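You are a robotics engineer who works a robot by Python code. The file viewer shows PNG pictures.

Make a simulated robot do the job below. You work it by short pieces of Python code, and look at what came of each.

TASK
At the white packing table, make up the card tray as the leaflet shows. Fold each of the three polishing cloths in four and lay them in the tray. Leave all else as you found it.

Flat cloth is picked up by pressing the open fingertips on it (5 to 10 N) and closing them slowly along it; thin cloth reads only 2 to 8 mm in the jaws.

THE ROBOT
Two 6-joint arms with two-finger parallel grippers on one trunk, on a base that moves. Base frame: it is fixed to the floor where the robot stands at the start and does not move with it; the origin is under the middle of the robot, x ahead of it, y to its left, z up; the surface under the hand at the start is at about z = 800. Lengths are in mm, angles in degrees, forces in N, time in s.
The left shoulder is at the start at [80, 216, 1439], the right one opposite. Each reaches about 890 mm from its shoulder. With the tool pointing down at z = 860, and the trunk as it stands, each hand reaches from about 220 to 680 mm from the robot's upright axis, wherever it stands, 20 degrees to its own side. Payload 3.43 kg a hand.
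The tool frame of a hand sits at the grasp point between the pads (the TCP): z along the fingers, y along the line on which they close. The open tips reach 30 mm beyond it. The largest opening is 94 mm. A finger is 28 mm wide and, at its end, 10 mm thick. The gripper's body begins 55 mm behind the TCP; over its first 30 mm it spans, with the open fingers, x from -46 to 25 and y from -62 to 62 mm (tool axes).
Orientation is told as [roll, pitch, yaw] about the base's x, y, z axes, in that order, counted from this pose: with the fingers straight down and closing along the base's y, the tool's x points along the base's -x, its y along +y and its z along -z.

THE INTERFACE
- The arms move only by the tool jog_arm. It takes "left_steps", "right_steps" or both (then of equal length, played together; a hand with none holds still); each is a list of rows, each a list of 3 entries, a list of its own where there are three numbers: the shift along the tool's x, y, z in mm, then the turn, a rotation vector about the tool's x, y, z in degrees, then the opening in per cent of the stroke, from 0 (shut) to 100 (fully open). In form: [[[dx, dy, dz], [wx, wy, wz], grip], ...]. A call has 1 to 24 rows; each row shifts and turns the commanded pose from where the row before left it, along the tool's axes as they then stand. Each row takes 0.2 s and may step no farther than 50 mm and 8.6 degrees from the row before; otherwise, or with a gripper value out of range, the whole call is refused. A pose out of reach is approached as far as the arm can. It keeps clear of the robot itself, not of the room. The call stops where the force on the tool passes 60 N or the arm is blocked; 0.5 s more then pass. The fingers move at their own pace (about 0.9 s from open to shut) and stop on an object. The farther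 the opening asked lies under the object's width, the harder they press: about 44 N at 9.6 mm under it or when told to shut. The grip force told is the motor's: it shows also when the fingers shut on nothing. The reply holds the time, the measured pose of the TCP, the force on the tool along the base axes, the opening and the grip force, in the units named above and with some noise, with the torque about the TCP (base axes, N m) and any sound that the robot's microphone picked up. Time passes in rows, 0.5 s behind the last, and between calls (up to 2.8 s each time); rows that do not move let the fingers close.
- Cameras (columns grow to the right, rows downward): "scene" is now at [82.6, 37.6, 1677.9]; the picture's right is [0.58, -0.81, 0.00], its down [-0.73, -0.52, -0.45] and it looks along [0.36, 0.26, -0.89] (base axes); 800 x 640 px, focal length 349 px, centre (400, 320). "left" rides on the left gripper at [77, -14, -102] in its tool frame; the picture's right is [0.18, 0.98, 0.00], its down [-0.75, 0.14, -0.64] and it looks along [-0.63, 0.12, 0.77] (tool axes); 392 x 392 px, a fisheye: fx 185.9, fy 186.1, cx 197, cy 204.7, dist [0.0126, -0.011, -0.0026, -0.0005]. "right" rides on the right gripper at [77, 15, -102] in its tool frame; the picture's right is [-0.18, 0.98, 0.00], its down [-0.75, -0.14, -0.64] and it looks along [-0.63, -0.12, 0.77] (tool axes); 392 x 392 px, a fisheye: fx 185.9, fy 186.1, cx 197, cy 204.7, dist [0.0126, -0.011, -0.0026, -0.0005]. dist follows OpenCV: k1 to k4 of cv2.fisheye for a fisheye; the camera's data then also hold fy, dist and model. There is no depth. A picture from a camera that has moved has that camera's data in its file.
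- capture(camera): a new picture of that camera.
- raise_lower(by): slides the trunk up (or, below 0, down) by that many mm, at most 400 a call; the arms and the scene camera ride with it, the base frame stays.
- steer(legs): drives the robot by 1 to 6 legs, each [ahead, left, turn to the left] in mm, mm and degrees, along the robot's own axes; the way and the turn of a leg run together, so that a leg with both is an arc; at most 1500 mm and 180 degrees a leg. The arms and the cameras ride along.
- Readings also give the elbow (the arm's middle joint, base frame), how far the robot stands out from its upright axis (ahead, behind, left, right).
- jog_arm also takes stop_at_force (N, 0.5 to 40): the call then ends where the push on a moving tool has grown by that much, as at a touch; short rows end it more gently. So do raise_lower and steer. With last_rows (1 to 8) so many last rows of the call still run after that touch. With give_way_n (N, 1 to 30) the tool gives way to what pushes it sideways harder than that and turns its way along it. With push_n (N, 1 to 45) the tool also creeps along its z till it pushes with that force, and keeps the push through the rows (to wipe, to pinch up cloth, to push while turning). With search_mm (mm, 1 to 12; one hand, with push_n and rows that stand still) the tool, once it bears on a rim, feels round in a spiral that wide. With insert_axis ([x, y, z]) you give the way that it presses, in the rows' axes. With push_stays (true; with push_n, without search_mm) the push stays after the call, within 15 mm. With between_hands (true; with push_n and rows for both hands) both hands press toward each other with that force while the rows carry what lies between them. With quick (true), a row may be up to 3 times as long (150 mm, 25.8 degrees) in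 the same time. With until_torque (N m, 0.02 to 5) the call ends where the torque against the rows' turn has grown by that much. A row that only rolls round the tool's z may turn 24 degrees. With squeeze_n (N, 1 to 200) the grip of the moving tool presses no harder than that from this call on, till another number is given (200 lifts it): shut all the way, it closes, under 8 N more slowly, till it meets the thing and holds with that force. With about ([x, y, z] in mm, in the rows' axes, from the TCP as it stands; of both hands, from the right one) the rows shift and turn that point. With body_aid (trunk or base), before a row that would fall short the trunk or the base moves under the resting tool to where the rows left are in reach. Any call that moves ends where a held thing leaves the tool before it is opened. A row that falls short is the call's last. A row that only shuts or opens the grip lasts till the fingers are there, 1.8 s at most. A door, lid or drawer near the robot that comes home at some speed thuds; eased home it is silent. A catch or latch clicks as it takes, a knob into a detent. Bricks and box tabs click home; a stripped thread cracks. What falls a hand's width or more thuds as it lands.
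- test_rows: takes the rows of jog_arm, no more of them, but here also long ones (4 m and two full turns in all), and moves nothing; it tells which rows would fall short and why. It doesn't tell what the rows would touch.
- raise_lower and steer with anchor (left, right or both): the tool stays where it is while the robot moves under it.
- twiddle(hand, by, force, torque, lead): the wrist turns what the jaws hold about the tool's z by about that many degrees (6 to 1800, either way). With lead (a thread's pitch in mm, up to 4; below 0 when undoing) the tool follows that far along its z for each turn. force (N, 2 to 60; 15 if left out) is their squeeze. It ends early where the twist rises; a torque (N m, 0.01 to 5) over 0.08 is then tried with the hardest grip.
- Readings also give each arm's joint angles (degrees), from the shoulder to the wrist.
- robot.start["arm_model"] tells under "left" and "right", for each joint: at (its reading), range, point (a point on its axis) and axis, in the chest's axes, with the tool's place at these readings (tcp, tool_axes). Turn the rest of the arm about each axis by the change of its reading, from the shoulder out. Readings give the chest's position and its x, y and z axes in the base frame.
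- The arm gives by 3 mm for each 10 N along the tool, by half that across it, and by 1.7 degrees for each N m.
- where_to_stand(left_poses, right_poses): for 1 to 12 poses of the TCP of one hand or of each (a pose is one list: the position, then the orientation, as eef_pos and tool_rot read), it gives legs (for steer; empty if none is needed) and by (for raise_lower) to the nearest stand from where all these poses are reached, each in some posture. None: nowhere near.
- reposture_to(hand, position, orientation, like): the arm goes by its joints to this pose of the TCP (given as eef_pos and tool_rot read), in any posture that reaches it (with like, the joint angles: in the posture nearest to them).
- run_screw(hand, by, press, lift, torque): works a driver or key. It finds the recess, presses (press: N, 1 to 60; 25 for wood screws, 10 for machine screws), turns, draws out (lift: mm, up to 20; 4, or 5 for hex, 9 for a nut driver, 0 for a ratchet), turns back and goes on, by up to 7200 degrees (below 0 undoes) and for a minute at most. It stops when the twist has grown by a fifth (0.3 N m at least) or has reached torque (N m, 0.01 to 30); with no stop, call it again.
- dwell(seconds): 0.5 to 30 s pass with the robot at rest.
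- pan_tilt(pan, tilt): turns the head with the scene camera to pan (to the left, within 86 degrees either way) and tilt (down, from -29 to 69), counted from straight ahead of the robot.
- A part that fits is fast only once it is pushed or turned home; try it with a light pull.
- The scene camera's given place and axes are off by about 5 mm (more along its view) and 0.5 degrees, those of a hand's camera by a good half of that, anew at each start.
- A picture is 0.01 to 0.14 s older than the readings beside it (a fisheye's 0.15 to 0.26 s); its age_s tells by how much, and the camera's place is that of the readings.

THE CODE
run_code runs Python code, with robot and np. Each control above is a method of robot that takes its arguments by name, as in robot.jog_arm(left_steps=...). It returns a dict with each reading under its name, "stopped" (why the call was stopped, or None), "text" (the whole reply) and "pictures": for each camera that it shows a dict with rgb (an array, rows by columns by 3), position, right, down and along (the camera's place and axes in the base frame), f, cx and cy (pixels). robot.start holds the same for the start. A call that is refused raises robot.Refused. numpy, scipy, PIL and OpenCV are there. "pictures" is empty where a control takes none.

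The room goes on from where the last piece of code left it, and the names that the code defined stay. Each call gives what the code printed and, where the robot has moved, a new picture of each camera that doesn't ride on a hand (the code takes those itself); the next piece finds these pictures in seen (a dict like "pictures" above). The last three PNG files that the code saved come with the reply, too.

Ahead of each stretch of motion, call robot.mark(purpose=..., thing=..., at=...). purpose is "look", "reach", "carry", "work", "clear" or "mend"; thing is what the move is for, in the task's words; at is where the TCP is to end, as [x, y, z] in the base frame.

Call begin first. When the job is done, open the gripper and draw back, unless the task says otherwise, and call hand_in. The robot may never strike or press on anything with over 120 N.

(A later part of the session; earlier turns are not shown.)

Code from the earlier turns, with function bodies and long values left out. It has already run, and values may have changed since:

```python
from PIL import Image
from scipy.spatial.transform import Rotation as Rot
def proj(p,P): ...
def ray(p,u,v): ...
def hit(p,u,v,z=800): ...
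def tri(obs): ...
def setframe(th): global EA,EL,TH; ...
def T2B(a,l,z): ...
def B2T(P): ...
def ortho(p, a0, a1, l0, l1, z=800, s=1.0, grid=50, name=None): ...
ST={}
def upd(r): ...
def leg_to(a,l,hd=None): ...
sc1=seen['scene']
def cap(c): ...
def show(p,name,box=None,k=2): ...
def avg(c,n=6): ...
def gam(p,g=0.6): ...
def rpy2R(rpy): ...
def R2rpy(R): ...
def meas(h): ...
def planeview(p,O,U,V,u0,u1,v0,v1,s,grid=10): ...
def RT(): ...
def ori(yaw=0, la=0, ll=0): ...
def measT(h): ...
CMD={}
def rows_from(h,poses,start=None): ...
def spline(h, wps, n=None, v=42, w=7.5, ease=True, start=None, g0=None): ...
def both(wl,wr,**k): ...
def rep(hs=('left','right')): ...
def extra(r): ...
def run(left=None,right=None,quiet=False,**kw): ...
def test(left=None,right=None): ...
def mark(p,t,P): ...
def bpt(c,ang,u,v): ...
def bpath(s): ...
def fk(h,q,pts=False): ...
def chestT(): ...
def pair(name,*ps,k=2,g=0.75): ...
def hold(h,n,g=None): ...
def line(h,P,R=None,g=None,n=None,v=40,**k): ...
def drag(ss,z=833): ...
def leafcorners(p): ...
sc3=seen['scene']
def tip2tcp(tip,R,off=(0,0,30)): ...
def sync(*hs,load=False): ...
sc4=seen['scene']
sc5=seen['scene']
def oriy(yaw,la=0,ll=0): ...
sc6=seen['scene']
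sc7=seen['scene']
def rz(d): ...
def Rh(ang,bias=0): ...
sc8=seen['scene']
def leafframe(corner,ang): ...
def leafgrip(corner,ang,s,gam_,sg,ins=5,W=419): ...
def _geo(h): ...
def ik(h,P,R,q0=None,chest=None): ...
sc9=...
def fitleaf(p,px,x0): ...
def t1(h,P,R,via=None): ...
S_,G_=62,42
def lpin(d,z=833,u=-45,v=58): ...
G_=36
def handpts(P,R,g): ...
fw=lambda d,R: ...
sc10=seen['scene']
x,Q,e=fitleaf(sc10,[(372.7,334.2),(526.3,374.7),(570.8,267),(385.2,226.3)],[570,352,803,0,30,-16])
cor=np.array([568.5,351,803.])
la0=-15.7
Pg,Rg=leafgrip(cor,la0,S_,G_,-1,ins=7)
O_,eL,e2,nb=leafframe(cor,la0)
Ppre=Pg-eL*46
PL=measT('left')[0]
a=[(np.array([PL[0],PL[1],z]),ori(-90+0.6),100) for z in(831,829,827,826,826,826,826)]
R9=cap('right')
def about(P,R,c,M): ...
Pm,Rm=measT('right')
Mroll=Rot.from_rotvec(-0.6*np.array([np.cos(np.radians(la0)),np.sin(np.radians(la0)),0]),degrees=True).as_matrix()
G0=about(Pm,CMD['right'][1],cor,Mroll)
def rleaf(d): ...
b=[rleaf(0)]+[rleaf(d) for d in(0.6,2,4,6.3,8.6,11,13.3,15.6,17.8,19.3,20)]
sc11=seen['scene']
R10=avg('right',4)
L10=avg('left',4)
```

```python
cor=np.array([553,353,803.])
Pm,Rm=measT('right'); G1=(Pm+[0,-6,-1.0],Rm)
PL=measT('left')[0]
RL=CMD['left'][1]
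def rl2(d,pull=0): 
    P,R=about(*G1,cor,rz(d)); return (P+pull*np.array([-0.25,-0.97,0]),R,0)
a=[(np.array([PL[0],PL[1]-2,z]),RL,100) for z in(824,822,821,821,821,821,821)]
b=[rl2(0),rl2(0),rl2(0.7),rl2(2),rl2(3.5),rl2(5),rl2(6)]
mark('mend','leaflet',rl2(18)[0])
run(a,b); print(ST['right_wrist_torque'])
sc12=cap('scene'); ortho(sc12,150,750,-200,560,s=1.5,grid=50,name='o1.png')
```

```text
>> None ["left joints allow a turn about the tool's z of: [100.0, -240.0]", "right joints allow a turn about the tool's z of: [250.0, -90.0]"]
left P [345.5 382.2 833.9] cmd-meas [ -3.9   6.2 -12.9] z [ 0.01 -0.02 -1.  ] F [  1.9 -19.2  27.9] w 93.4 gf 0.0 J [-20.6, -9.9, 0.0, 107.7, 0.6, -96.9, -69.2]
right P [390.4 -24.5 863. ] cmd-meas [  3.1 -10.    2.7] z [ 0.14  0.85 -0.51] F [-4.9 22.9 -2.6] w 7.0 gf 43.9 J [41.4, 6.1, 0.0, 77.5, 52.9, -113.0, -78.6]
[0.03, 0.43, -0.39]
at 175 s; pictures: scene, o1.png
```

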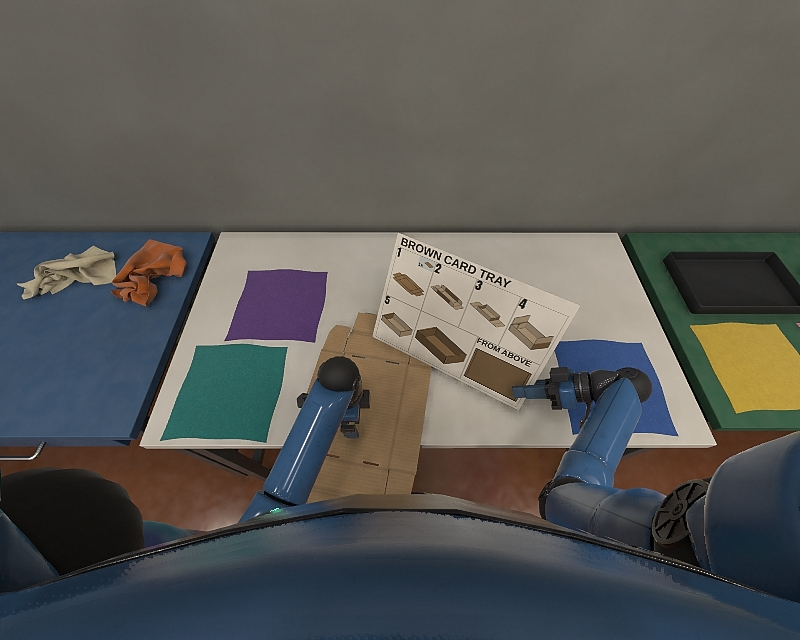

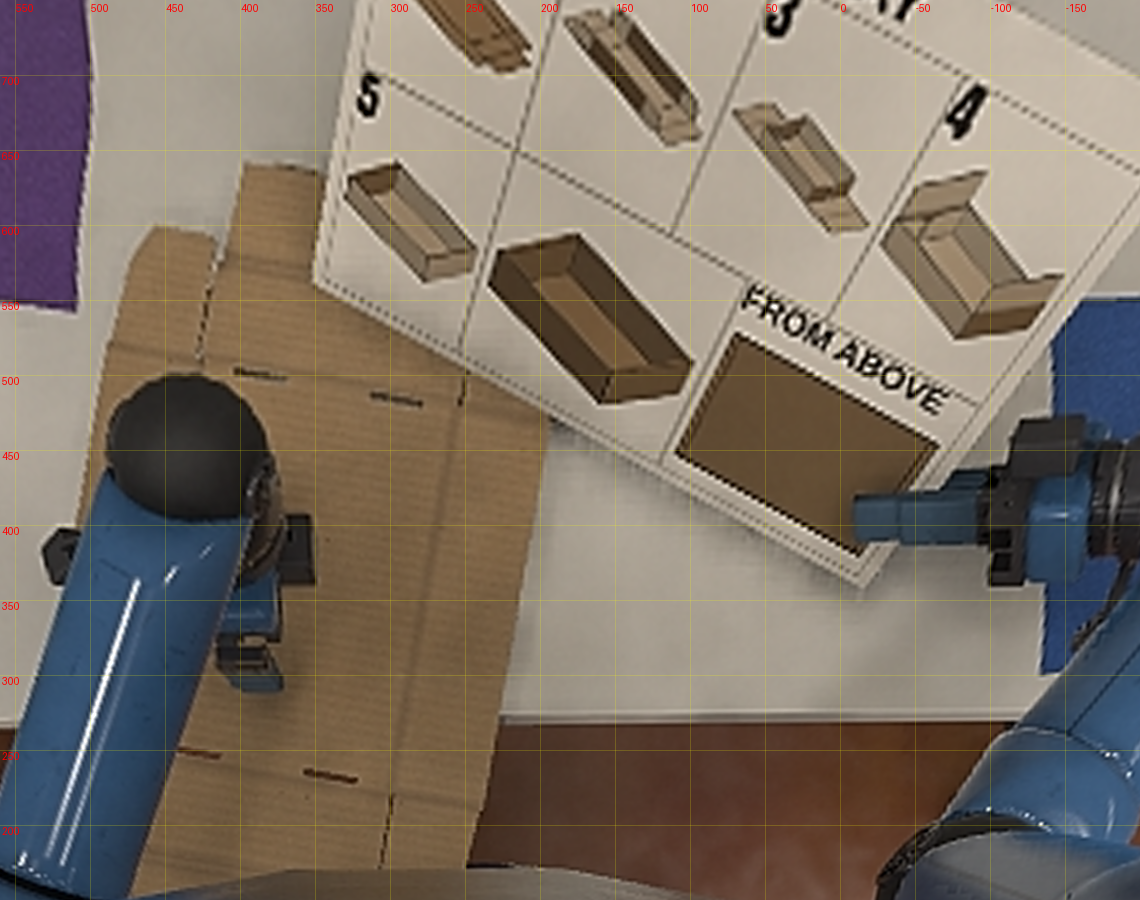

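```python
from scipy.ndimage import map_coordinates, gaussian_filter
from scipy.optimize import minimize
def brown(rgb):
    f=rgb.astype(float)+1; return (f[...,0]-f[...,2])/f.sum(-1)
def edgefit(p,segs_fn,x0,img,steps,sig=(1.5,0.8)):
    x=np.array(x0,float)
    for s in sig:
        G=gaussian_filter(img,s)
        def cost(y):
            tot=0
            for A,B,side in segs_fn(x+y*steps):
                t=np.linspace(0.05,0.95,max(6,int(np.linalg.norm(B-A)/6)))[:,None]; Q=A+(B-A)*t
                uv=proj(p,Q@RT().T); d=uv[-1]-uv[0]; n=np.array([-d[1],d[0]])/np.linalg.norm(d)
                v1=map_coordinates(G,(uv+n*1.0).T[::-1],order=1); v2=map_coordinates(G,(uv-n*1.0).T[::-1],order=1)
                tot+=np.abs(v1-v2).sum()
            return -tot
        r=minimize(cost,np.zeros(len(x)),method='Nelder-Mead',options=dict(initial_simplex=np.vstack([np.zeros(len(x)),np.eye(len(x))]),xatol=0.02,fatol=1e-5,maxiter=1500))
        x=x+r.x*steps
    return x
def blanksegs(x,z=803):
    P=lambda u,v: np.array([*bpt(x[:2],x[2],u,v),z])
    S=[]
    for s in(1,-1):
        S.append((P(-133,s*148),P(133,s*148),0))
        for e in(1,-1):
            S+=[(P(e*133,s*146),P(e*185,s*143),0),(P(e*212,s*92),P(e*212,s*130),0)]
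    S+=[(P(200,83),P(264,83),0),(P(-200,83),P(-264,83),0),(P(-200,-83),P(-264,-83),0),(P(-265,-83),P(-265,83),0)]
    return S
def leafsegs(x):
    R=Rot.from_euler('xyz',[0,x[3],x[2]],degrees=True).as_matrix()
    Q=np.array([x[0],x[1],803.5])+np.array([[0,0,0],[0,-420,0],[0,-420,297],[0,0,297]],float)@R.T
    return [(Q[i],Q[(i+1)%4],0) for i in range(4)]
hist=[('t13',sc1,(537,275,2),(726,304,-10.7,31)),('t40',sc3,(470,253,12),(657,322,-1.2,30)),('t50',sc4,(530,264,7),(718,312,-5.4,30)),('t76',sc5,(417,260,7.6),(607,306,-5.7,30)),('t91',sc6,(426,262,5.9),(617,305,-7.3,31)),('t105',sc7,(438,263,-2.7),(636,272,-17.5,29)),('t116',sc8,(457,329,2.2),(653,357,-13.2,29)),('t137',sc9,(410,329,.6),(606,353,-16.2,28.4)),('t155',sc10,(375,324,1.4),(568,351,-16.2,29.4)),('t166',sc11,(357,381,-14.7),(553,353,-33.3,29)),('t175',sc12,(366,365,-10.3),(560,352,-29.1,29))]
for n,p,b0_,l0_ in hist:
    xb=edgefit(p,blanksegs,b0_,np.clip(brown(p['rgb']),0.05,0.17),np.array([3,3,0.7]))
    xl=edgefit(p,leafsegs,l0_,p['rgb'].astype(float).mean(-1)/255,np.array([2,2,0.4,0.5]))
    t=np.radians(xb[2]); d=xl[:2]-xb[:2]
    print(n,xb.round(1),xl.round(1),'rel',round(xb[2]-xl[2],1),'corner u,v',round(d@[np.cos(t),np.sin(t)],1),round(d@[-np.sin(t),np.cos(t)],1))
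```

```text
t13 [529.9 278.9   1.5] [728.8 306.4 -11.6  31.5] rel 13.1 corner u,v 199.5 22.2
t40 [469.  259.2  12.1] [656.7 320.9  -1.5  28.9] rel 13.5 corner u,v 196.4 21.1
t50 [528.2 263.9   7.5] [721.5 310.6  -6.3  30.9] rel 13.8 corner u,v 197.7 21.0
t76 [414.5 263.    7.3] [605.6 308.2  -6.1  31. ] rel 13.5 corner u,v 195.3 20.5
t91 [432.1 266.8   5.3] [617.2 305.5  -7.5  31.9] rel 12.9 corner u,v 187.9 21.4
t105 [438.1 265.3  -3.5] [635.5 274.4 -17.9  28.8] rel 14.4 corner u,v 196.5 21.1
t116 [456.8 329.1   2. ] [652.2 358.2 -13.2  29.2] rel 15.3 corner u,v 196.4 22.1
t137 [4.065e+02 3.290e+02 4.000e-01] [607.4 353.9 -16.9  28.8] rel 17.3 corner u,v 201.0 23.6
t155 [375.3 322.4   1.9] [569.2 352.2 -16.7  30. ] rel 18.6 corner u,v 194.7 23.4
t166 [356.6 380.6 -15. ] [551.  354.7 -32.9  27.1] rel 17.9 corner u,v 194.5 25.1
t175 [368.6 361.5  -9.5] [559.6 353.4 -28.9  28.4] rel 19.4 corner u,v 189.6 23.4
at 175 s; pictures: none, as the robot has not moved
```

```python
PLc,RLc=CMD['left']; PRc,RRc=CMD['right']
a=[(np.array([PLc[0],PLc[1],z]),RLc,100) for z in(819,817,815,814.5)]
run(a)
d=np.array([0.11,-0.99,0])
for s in(8,15,22):
    r=run(right=line('right',PRc+d*s,n=4,ease=False)); rep(['left'])
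    if r['stopped']: break
sc13=cap('scene')
def relfit(p,b0_,l0_):
    xb=edgefit(p,blanksegs,b0_,np.clip(brown(p['rgb']),0.05,0.17),np.array([3,3,0.7]))
    xl=edgefit(p,leafsegs,l0_,p['rgb'].astype(float).mean(-1)/255,np.array([2,2,0.4,0.5]))
    t=np.radians(xb[2]); d=xl[:2]-xb[:2]
    print(xb.round(1),xl.round(1),'rel',round(xb[2]-xl[2],1),'corner u,v',round(d@[np.cos(t),np.sin(t)],1),round(d@[-np.sin(t),np.cos(t)],1)); return xb,xl
xb,xl=relfit(sc13,(368,355,-9.5),(559,345,-28.9,28.4))
ortho(sc13,300,700,-100,520,s=2.2,grid=50,name='o1.png')
```

```text
>> None ["left joints allow a turn about the tool's z of: [100.0, -240.0]"]
left P [345.6 382.5 833.3] cmd-meas [ -4.    5.9 -18.8] z [ 0.01 -0.01 -1.  ] F [ -0.6 -18.4  43.6] w 93.8 gf 0.1 J [-20.4, -9.7, 0.0, 107.3, 0.6, -96.9, -69.4]
>> None ["right joints allow a turn about the tool's z of: [250.0, -90.0]"]
right P [390.5 -26.4 862.6] cmd-meas [  3.8 -15.9   3.1] z [ 0.14  0.85 -0.51] F [-3.  37.1 -4.3] w 7.0 gf 44.0 J [41.6, 6.7, 0.0, 76.6, 52.6, -113.0, -79.2]
left P [345.8 381.9 833.5] cmd-meas [ -4.2   6.5 -19. ] z [ 0.01 -0.02 -1.  ] F [ -0.8 -25.4  43.1] w 93.8 gf 0.1 J [-20.6, -9.6, 0.0, 107.3, 0.8, -96.8, -69.4]
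>> None ["right joints allow a turn about the tool's z of: [250.0, -90.0]"]
right P [390.  -29.6 862.3] cmd-meas [  5.2 -19.7   3.4] z [ 0.14  0.85 -0.51] F [-3.9 45.5 -0.2] w 7.0 gf 43.5 J [42.0, 7.1, 0.0, 75.9, 52.2, -113.3, -79.8]
left P [346.4 380.2 833.6] cmd-meas [ -4.8   8.2 -19.1] z [ 0.01 -0.03 -1.  ] F [  2.9 -29.5  42.8] w 93.8 gf 0.0 J [-20.7, -9.5, 0.0, 107.1, 1.2, -96.7, -69.1]
>> None ["right joints allow a turn about the tool's z of: [250.0, -90.0]"]
right P [390.5 -36.7 862.2] cmd-meas [  5.4 -19.6   3.5] z [ 0.14  0.85 -0.51] F [-4.9 45.7  0.4] w 7.0 gf 43.7 J [42.7, 8.0, 0.0, 74.9, 51.8, -113.8, -80.4]
left P [346.9 380.1 833.6] cmd-meas [ -5.3   8.3 -19.1] z [ 0.01 -0.03 -1.  ] F [  3.2 -30.   42.8] w 93.4 gf 0.0 J [-20.6, -9.4, 0.0, 107.1, 1.3, -96.7, -68.9]
[368.6 350.9 -10. ] [558.4 341.2 -28.6  28.2] rel 18.6 corner u,v 188.5 23.6
at 183 s; pictures: scene, o1.png
```

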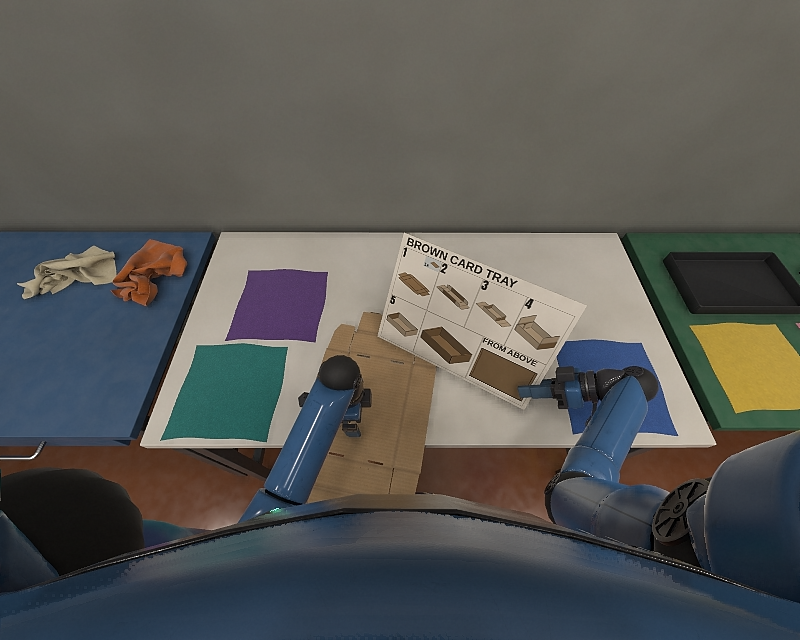

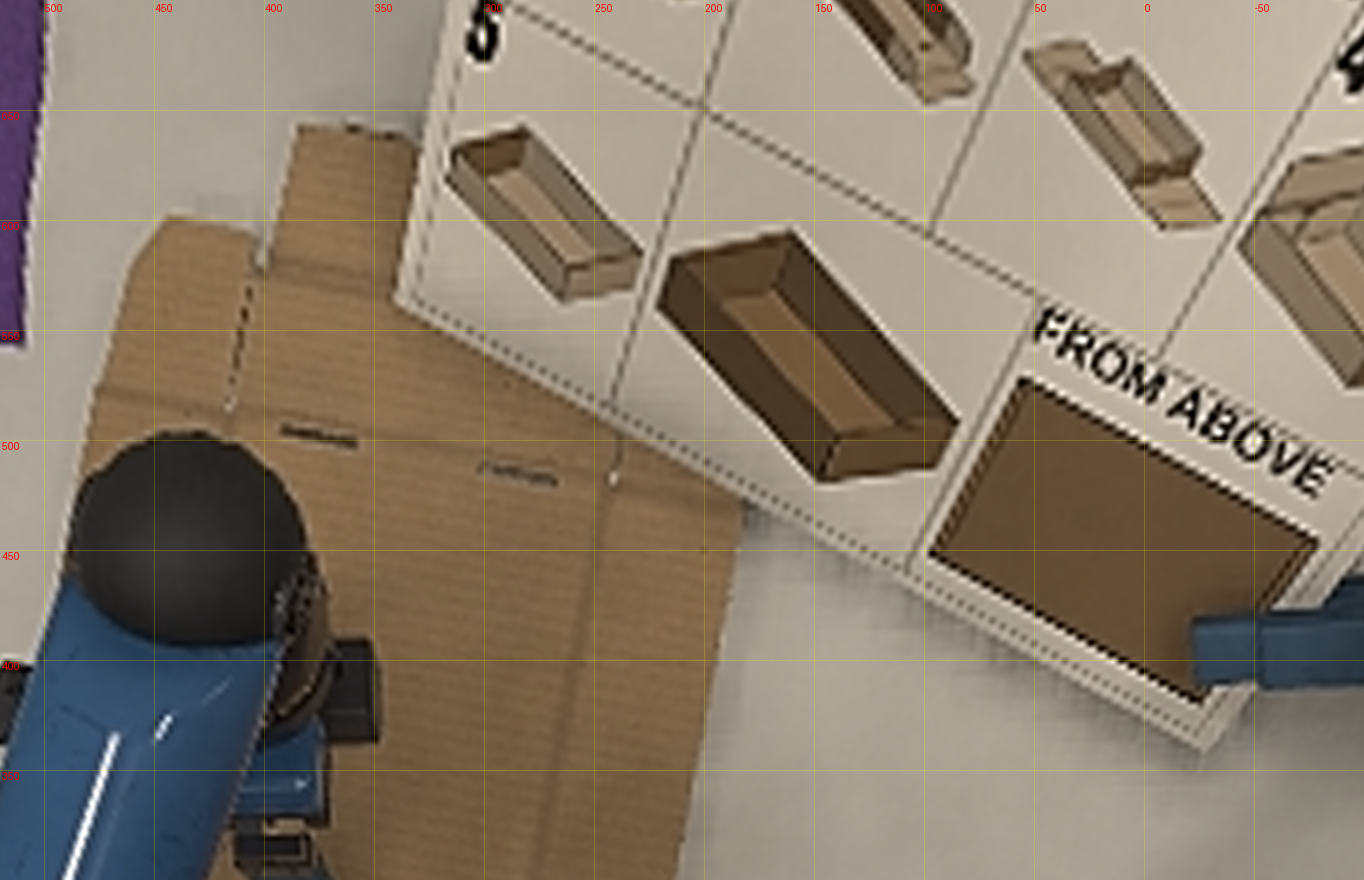

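```python
PLm,RLm=measT('left'); PRm,RRm=measT('right')
a=line('left',[PLm[0]-1,PLm[1]+3,829],n=5); b=line('right',PRm+[0,3,0.5],n=5)
run(a,b)
```

```text
>> None ["left joints allow a turn about the tool's z of: [100.0, -240.0]", "right joints allow a turn about the tool's z of: [250.0, -90.0]"]
left P [347.7 383.7 833.5] cmd-meas [-1.8 -0.6 -4.5] z [ 0.  0. -1.] F [1.  1.1 8.5] w 93.8 gf 0.0 J [-20.6, -9.3, 0.0, 107.2, 0.0, -97.7, -69.2]
right P [391.7 -34.8 863.5] cmd-meas [-1.3  1.1 -0.8] z [ 0.15  0.84 -0.52] F [-0.6 -4.2 -2.2] w 7.0 gf 44.0 J [42.4, 6.8, 0.0, 77.4, 51.9, -113.4, -80.1]
at 187 s; pictures: scene
```

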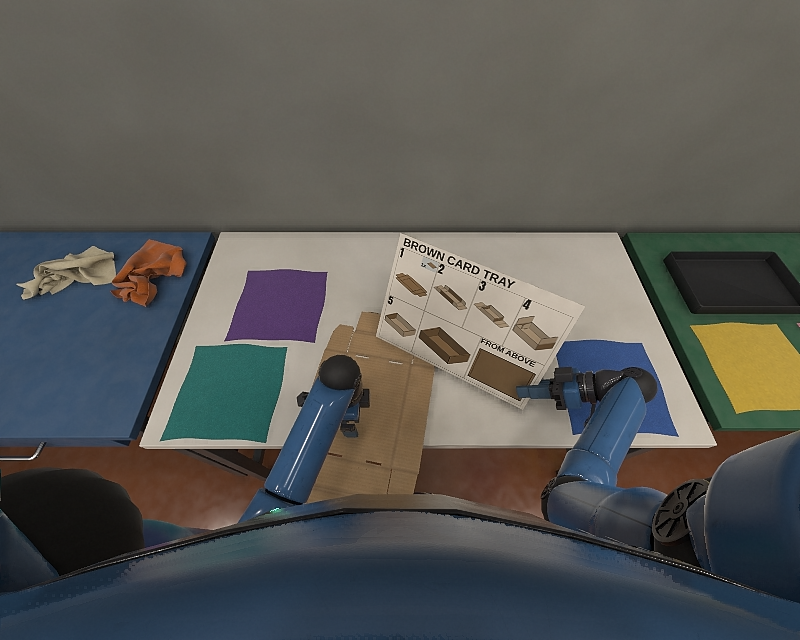

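```python
sync()
PL=CMD['left'][0].copy(); Rw=ori(-28.6)
pw=np.array([503.,278.])
mark('mend','card tray blank',[*pw,835])
a=spline('left',[(PL+[4,-3,18],ori(-86),0),([pw[0]-14,pw[1]+8,852],Rw,0),([pw[0]-3,pw[1]+2,843],Rw,0)])
t=robot.test_rows(left_steps=rows_from('left',a)); print(extra(t))
run(a); rep(['right'])
L11=avg('left',4); R11=avg('right',3); pair('h.png',L11,R11)
ortho(gam(L11,.8),420,620,160,440,z=805,s=4.5,grid=20,name='o2.png')
```

```text
['every row is in reach']
>> None ["left joints allow a turn about the tool's z of: [170.0, -170.0]"]
left P [498.8 280.4 841. ] cmd-meas [ 1.2 -0.4  2. ] z [-0.01 -0.   -1.  ] F [ 1.4 -0.   0.1] w 0.0 gf 34.1 J [-25.9, 20.0, 0.0, 72.8, 0.2, -93.1, -2.9]
right P [391.9 -33.6 862.4] cmd-meas [ 0.  -0.2  1.2] z [ 0.15  0.84 -0.52] F [-0.2 -1.2 -1.3] w 7.0 gf 43.7 J [42.3, 6.8, 0.0, 77.1, 52.0, -113.4, -80.0]
at 195 s; pictures: scene, h.png, o2.png
```

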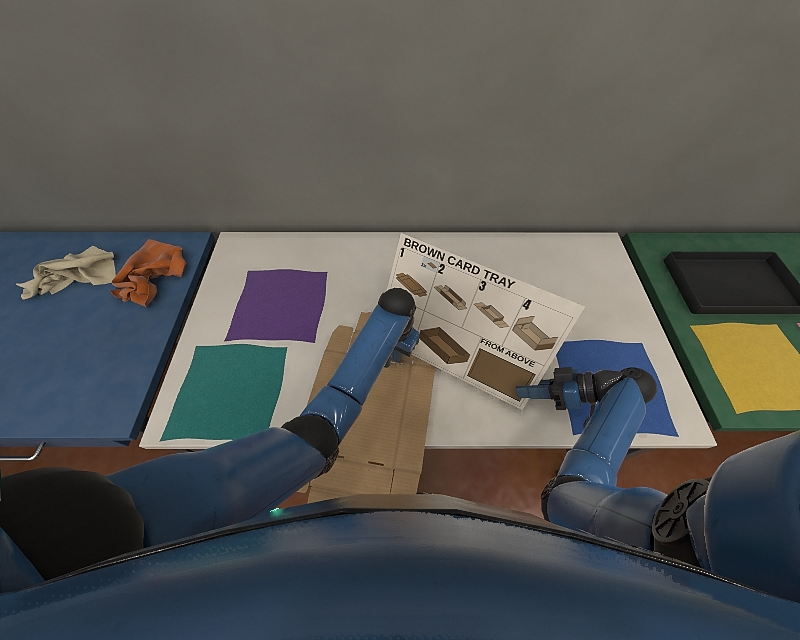

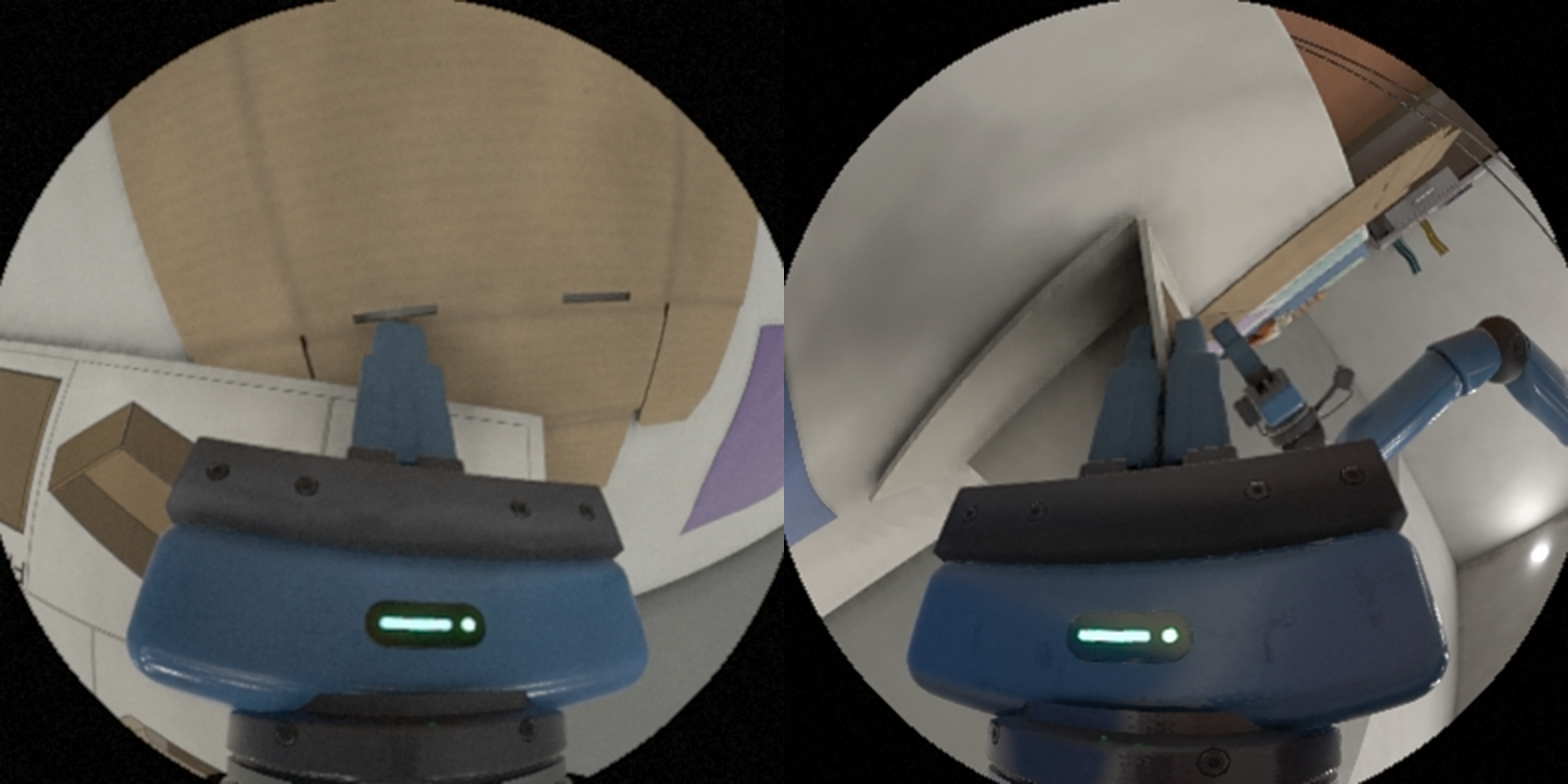

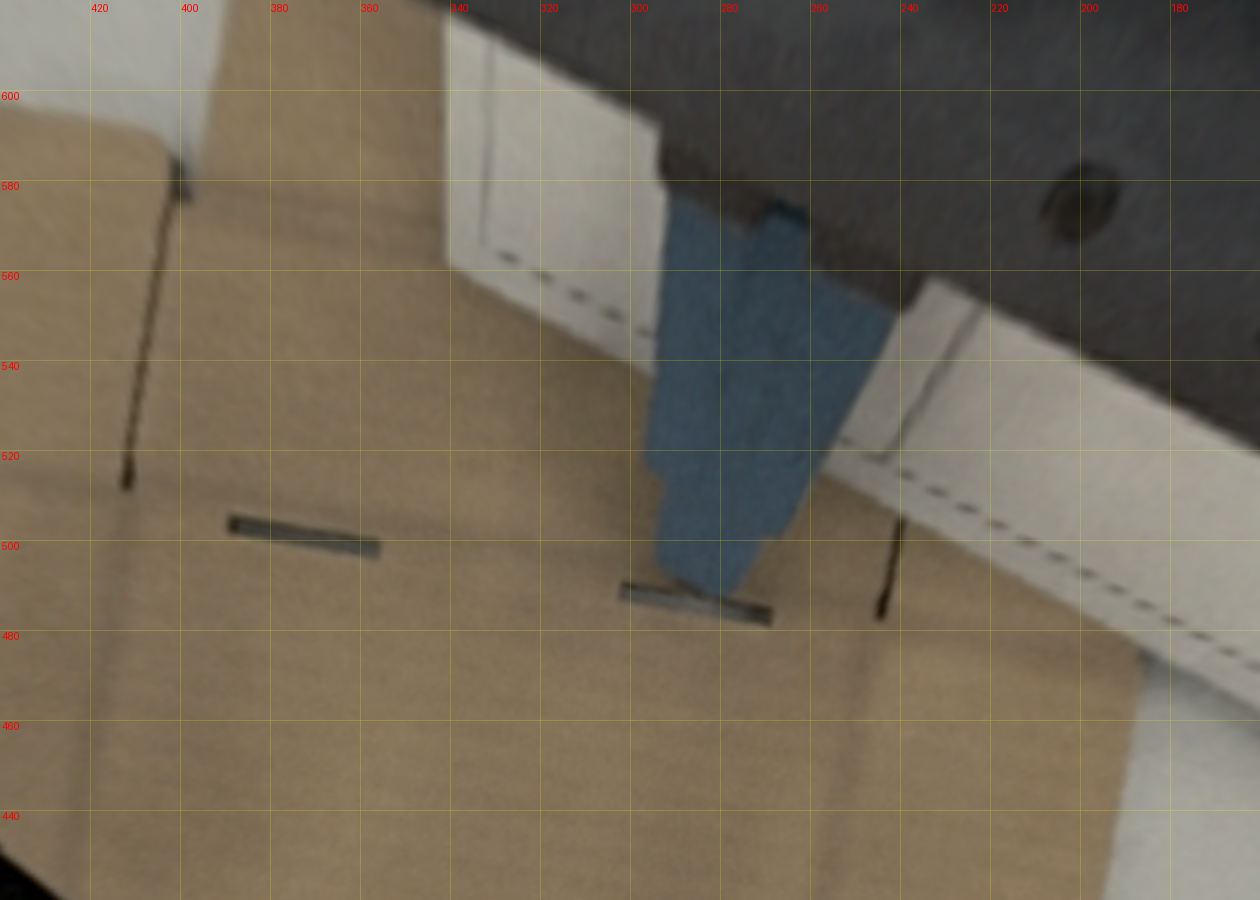

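```python
sync()
def brief(h):
    P,R=measT(h); F=RT().T@np.array(ST[h+'_ft_force']); T=RT().T@np.array(ST[h+'_wrist_torque']); return f"{h[0]} P{P.round(1)} F{F.round(1)} T{T.round(2)}"
_extra=extra
def extra(r): return [l for l in _extra(r) if 'joints allow a turn' not in l]
for z in(833,827,821,815):
    r=run(line('left',[502.5,278.5,z],n=3,ease=False),quiet=True); print(z,brief('left'),brief('right'))
    if r['stopped']: break
L12=avg('left',3); R12=avg('right',3); pair('h.png',L12,R12)
```

```text
833 l P[500.9 278.5 834.7] F[-2.9  1.4  6.9] T[-0.06 -0.04  0.16] r P[391.2 -33.5 862.5] F[ 0.4 -1.3 -2.6] T[ 0.23  0.04 -0.02]
827 l P[501.1 278.4 834.2] F[-6.4  4.2 18.9] T[-0.05 -0.09  0.13] r P[390.6 -33.2 862.4] F[ 1.5 -1.5 -5.3] T[ 0.17 -0.2  -0.04]
821 l P[501.2 278.2 834. ] F[-9.6  6.7 31.8] T[-0.06 -0.14  0.11] r P[389.7 -32.9 862.3] F[ 2.9 -1.9 -8.3] T[ 0.23 -0.17 -0.07]
815 l P[501.2 278.1 833.8] F[-10.5   7.   44.4] T[-0.02 -0.03  0.09] r P[389.1 -32.8 861.7] F[  3.4  -1.8 -11.4] T[ 0.27 -0.19 -0.13]
at 205 s; pictures: scene, h.png
```

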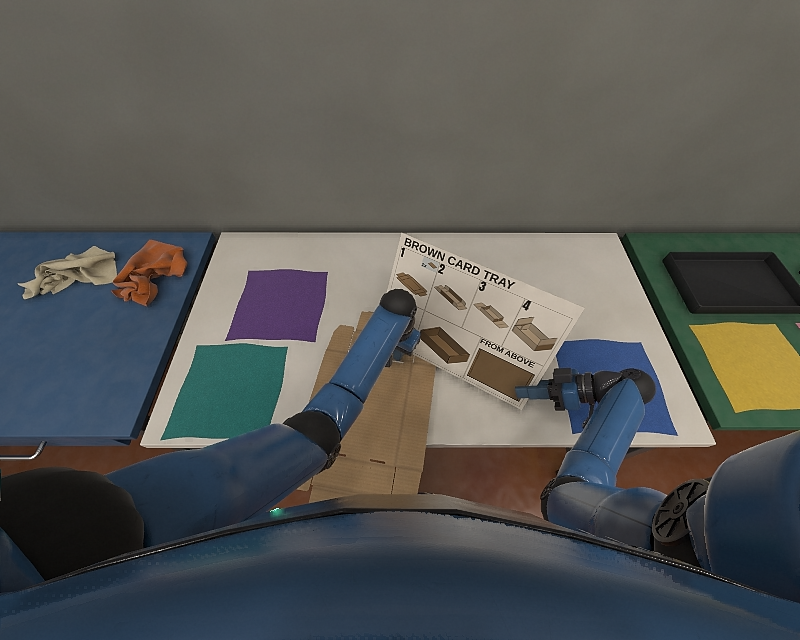

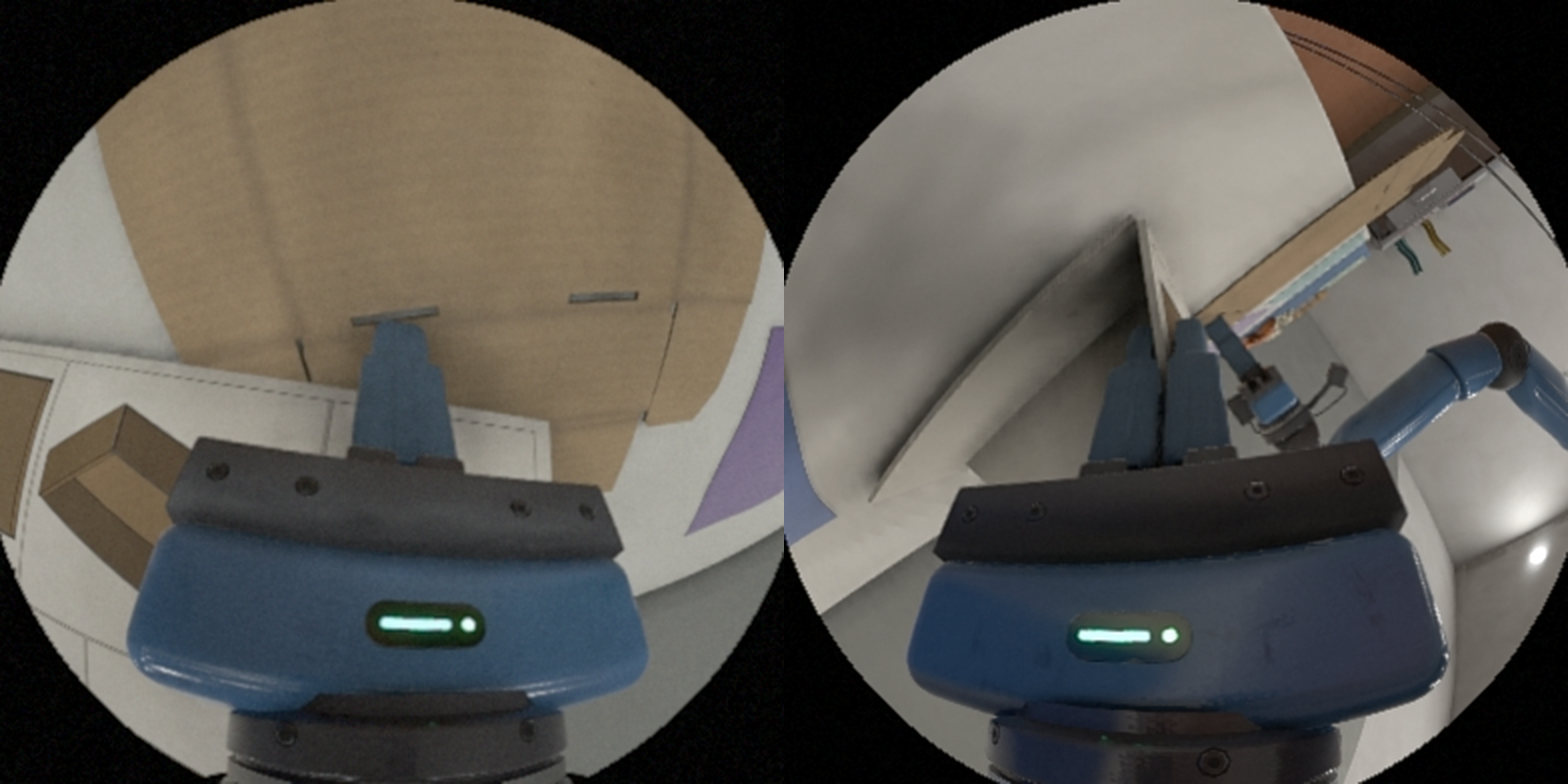

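```python
cor=np.array([559.,342,803]); la0=-28.6
O_,eL,e2,nb=leafframe(cor,la0)
Pm,Rm=measT('right'); G2=(Pm+[0,0,0.8],Rm)
def pitch(d,dz=0,pull=0):
    P,R=about(*G2,cor,Rot.from_rotvec(-d*eL,degrees=True).as_matrix()); return P+[0,0,dz]-pull*eL,R,0
print(pitch(5)[0]-pitch(0)[0], ik('right',*pitch(8)[:2]))
def leanfit(l0):
    p=cap('scene'); x=edgefit(p,leafsegs,l0,p['rgb'].astype(float).mean(-1)/255,np.array([2,2,0.4,0.7]),sig=(2.5,1.5,0.8)); return x.round(1)
for d in(0,3,6):
    r=run(right=line('right',*pitch(d)[:2],n=3,ease=False),quiet=True); print(d,brief('left'),brief('right'),ST['right_grip_width'],leanfit((559,342,-28.6,28-d)))
    if r['stopped']: break
L12=avg('left',3); R12=avg('right',3); pair('h.png',L12,R12)
```

```text
[-4.65403747  2.5374636   2.40894069] (array([  43.16765364,    2.43491626,    0.        ,   83.7947573 ,
         52.10979411, -110.43335853,  -85.41020784]), np.float64(0.0))
0 l P[502.3 277.1 833.7] F[-8.2  5.5 42.2] T[ 0.03 -0.05 -0.06] r P[387.3 -32.  861.3] F[  3.2  -2.1 -11.5] T[0.16 0.1  0.03] 7.0 [562.5 343.6 -29.8  26.4]
3 l P[501.8 277.  833.9] F[-10.7   5.2  43.9] T[-0.1   0.04 -0.07] r P[383.4 -30.6 862. ] F[  4.6  -0.9 -14.4] T[ 0.69  0.94 -0.35] 7.3 [567.5 337.4 -28.9  22.3]
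6 l P[500.9 276.9 834.4] F[-12.8   6.1  45.3] T[-0.09  0.08 -0.27] r P[380.1 -29.3 864.1] F[  4.   -4.5 -14.1] T[ 1.01  1.18 -0.06] 8.4 [564.  337.7 -28.6  22.9]
at 216 s; pictures: scene, h.png
```

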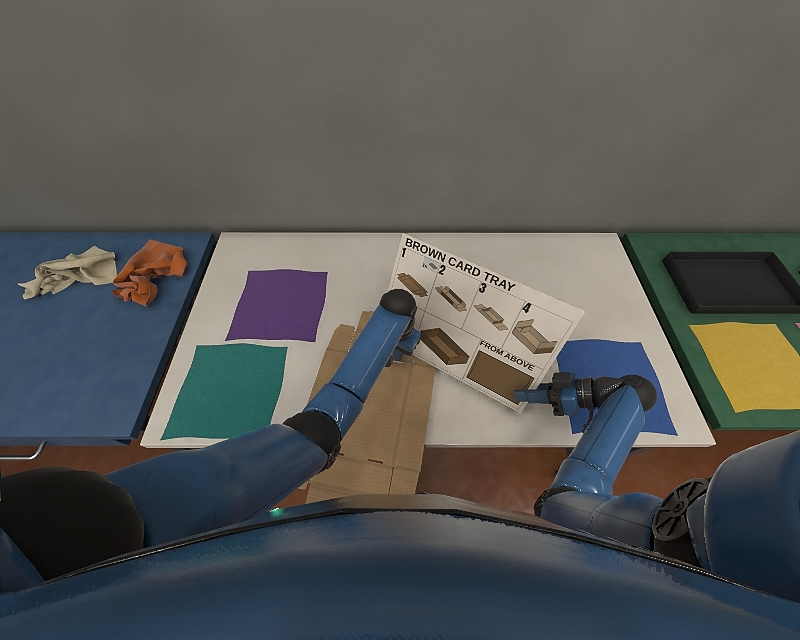

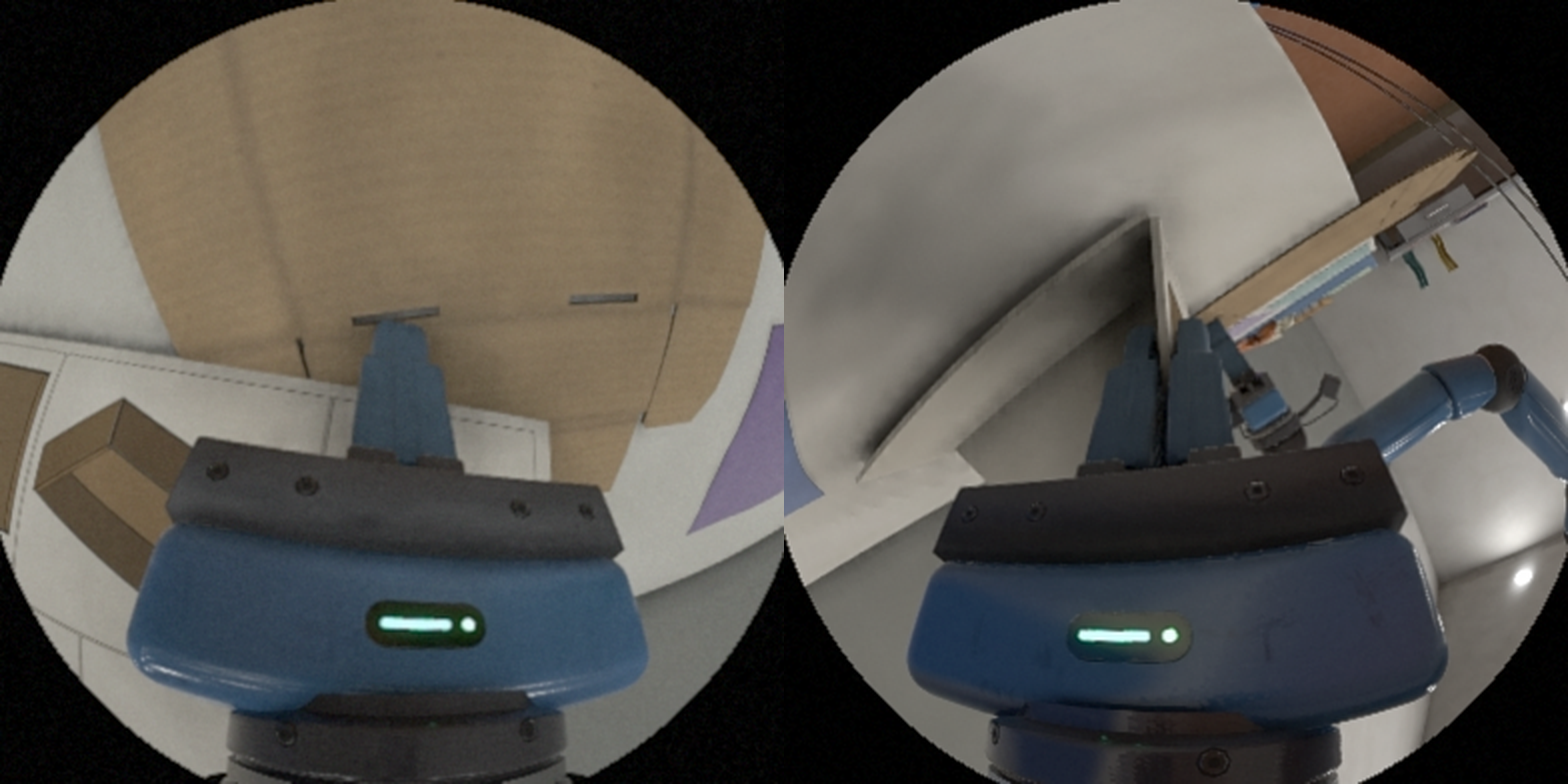

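```python
r=run(right=line('right',*pitch(0)[:2],n=3),quiet=True); print(brief('left'),brief('right'))
L13=avg('left',3)
I=Image.new('RGB',(1300,1300))
for i,p in enumerate((L11,L13)):
    I.paste(ortho(gam(p,.8),460,590,165,425,z=805 if i==0 else 804.5,s=5,grid=20),(0,650*i))
I.save('o2.png')
```

```text
l P[503.4 276.2 833.9] F[-6.2  3.  41. ] T[-0.   -0.09  0.14] r P[386.2 -31.5 862.5] F[  1.4  -0.1 -11.8] T[ 0.28  0.14 -0.13]
at 221 s; pictures: scene, o2.png
```

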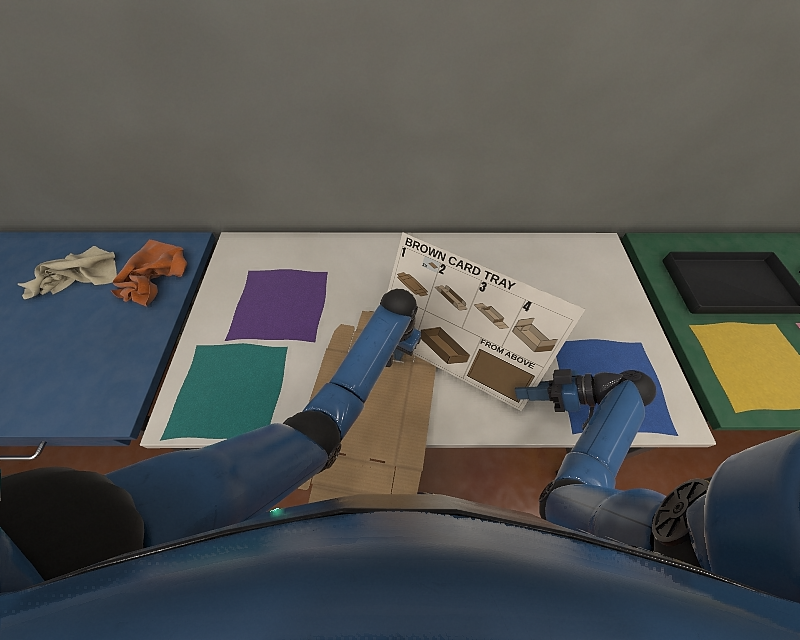

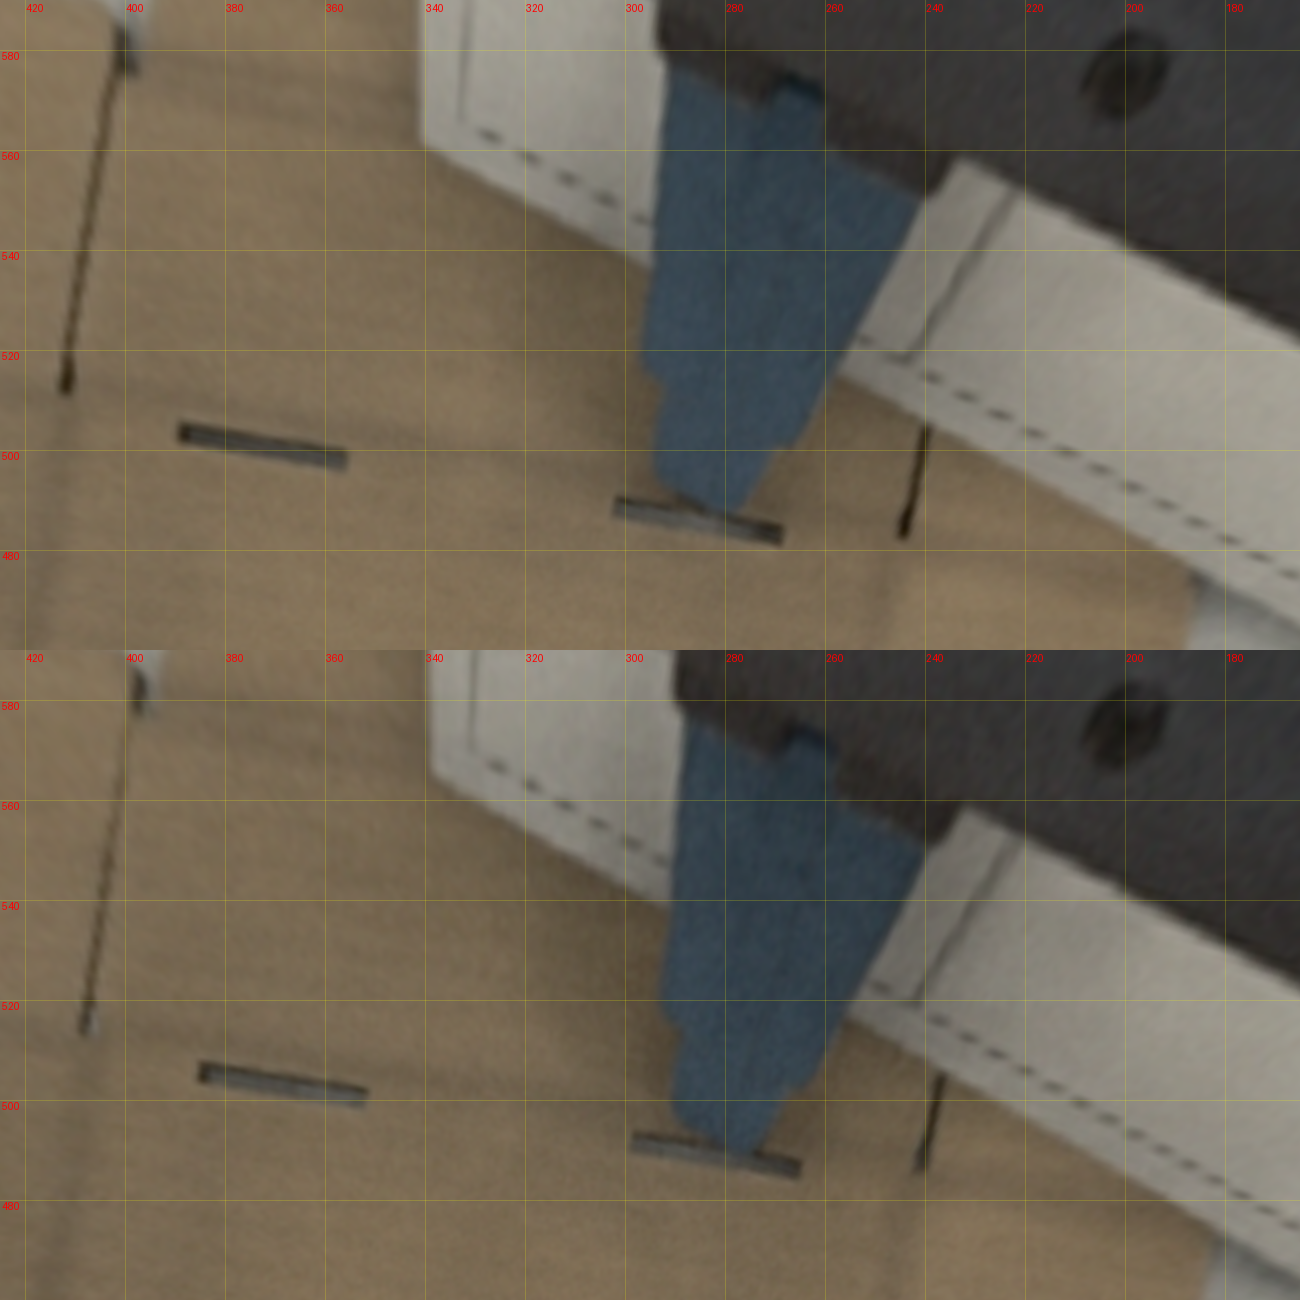

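```python
PL=measT('left')[0]; pe=np.array([566.,428.]); Re=ori(-20)
mark('mend','card tray blank',[*pe,833])
a=spline('left',[([PL[0]-2,PL[1]+1,836],Rw,0),([PL[0]-6,PL[1]+14,848],Rw,0),([540,395,852],Re,0),([*pe,838],Re,0)])
a+=[(np.array([*pe,z]),Re,0) for z in(832,826,820,815,814)]
run(a,quiet=True); print(brief('left'),brief('right'))
L14=avg('left',3); pair('h.png',L14)
```

```text
l P[566.1 427.9 832.6] F[-8.9  2.3 40. ] T[ 0.15  0.41 -0.28] r P[386.3 -31.6 863.3] F[ 1.6  0.6 -2.5] T[-0.04  0.32 -0.11]
at 225 s; pictures: scene, h.png
```

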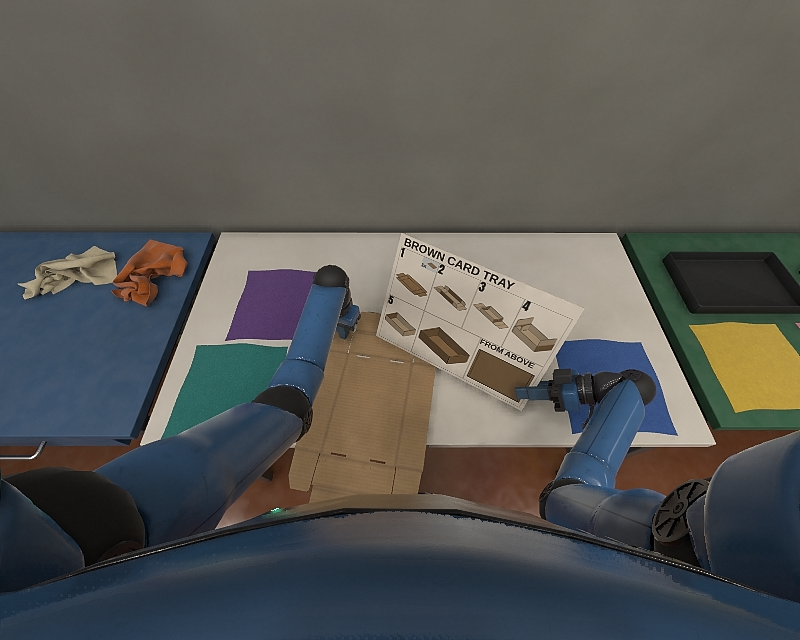

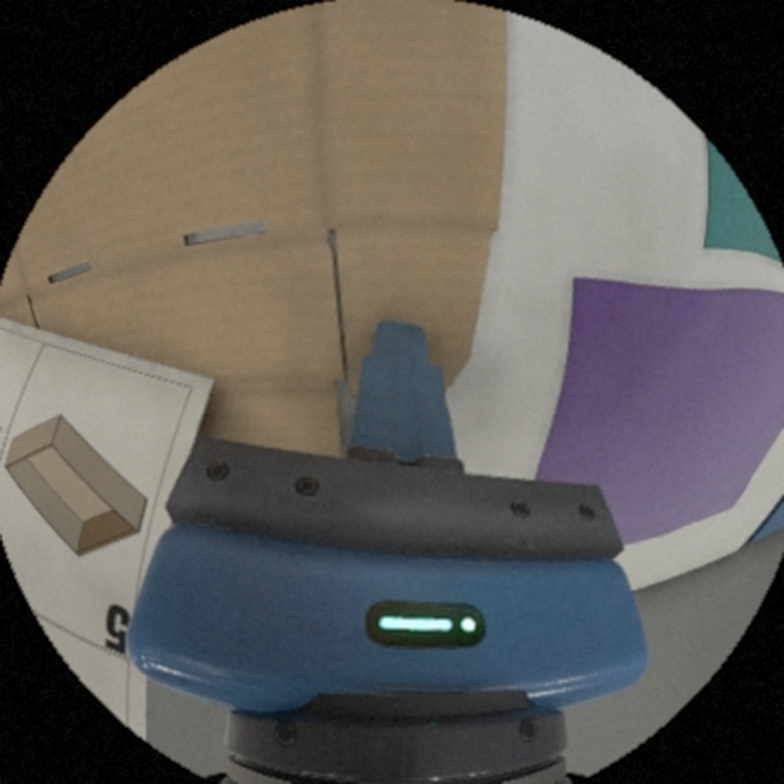

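```python
PRm,RRm=measT('right'); dpull=np.array([-0.364,-0.931,0]); PR0=CMD['right'][0].copy()
run(line('left',[*pe,812.5],n=8),line('right',PR0+dpull*22,n=8),quiet=True); print(brief('left'),brief('right'))
def gapstate(p,z=804.5):
    return ortho(gam(p,.8),470,620,200,460,z=z,s=5,grid=20)
import time
A=avg('left',3); t0=time.time(); s0=ST['time_s']
r=upd(robot.dwell(seconds=30)); print(brief('left'),brief('right'),time.time()-t0,ST['time_s']-s0,extra(r))
B=avg('left',3)
I=Image.new('RGB',(1300,1500)); I.paste(gapstate(A),(0,0)); I.paste(gapstate(B),(0,750)); I.save('o2.png')
```

```text
l P[566.1 420.6 832.6] F[-10.1 -21.2  40.5] T[-0.51  0.73  0.01] r P[381.  -38.6 860.9] F[13.7 35.9 -3.2] T[ 0.06  0.22 -0.49]
l P[566.1 419.5 832.6] F[-10.1 -22.6  40.4] T[-0.51  0.73  0.15] r P[380.7 -41.8 861. ] F[10.4 30.3 -3.8] T[-0.2   0.25 -0.32] 36.989052534103394 31.899999999999977 []
at 263 s; pictures: scene, o2.png
```

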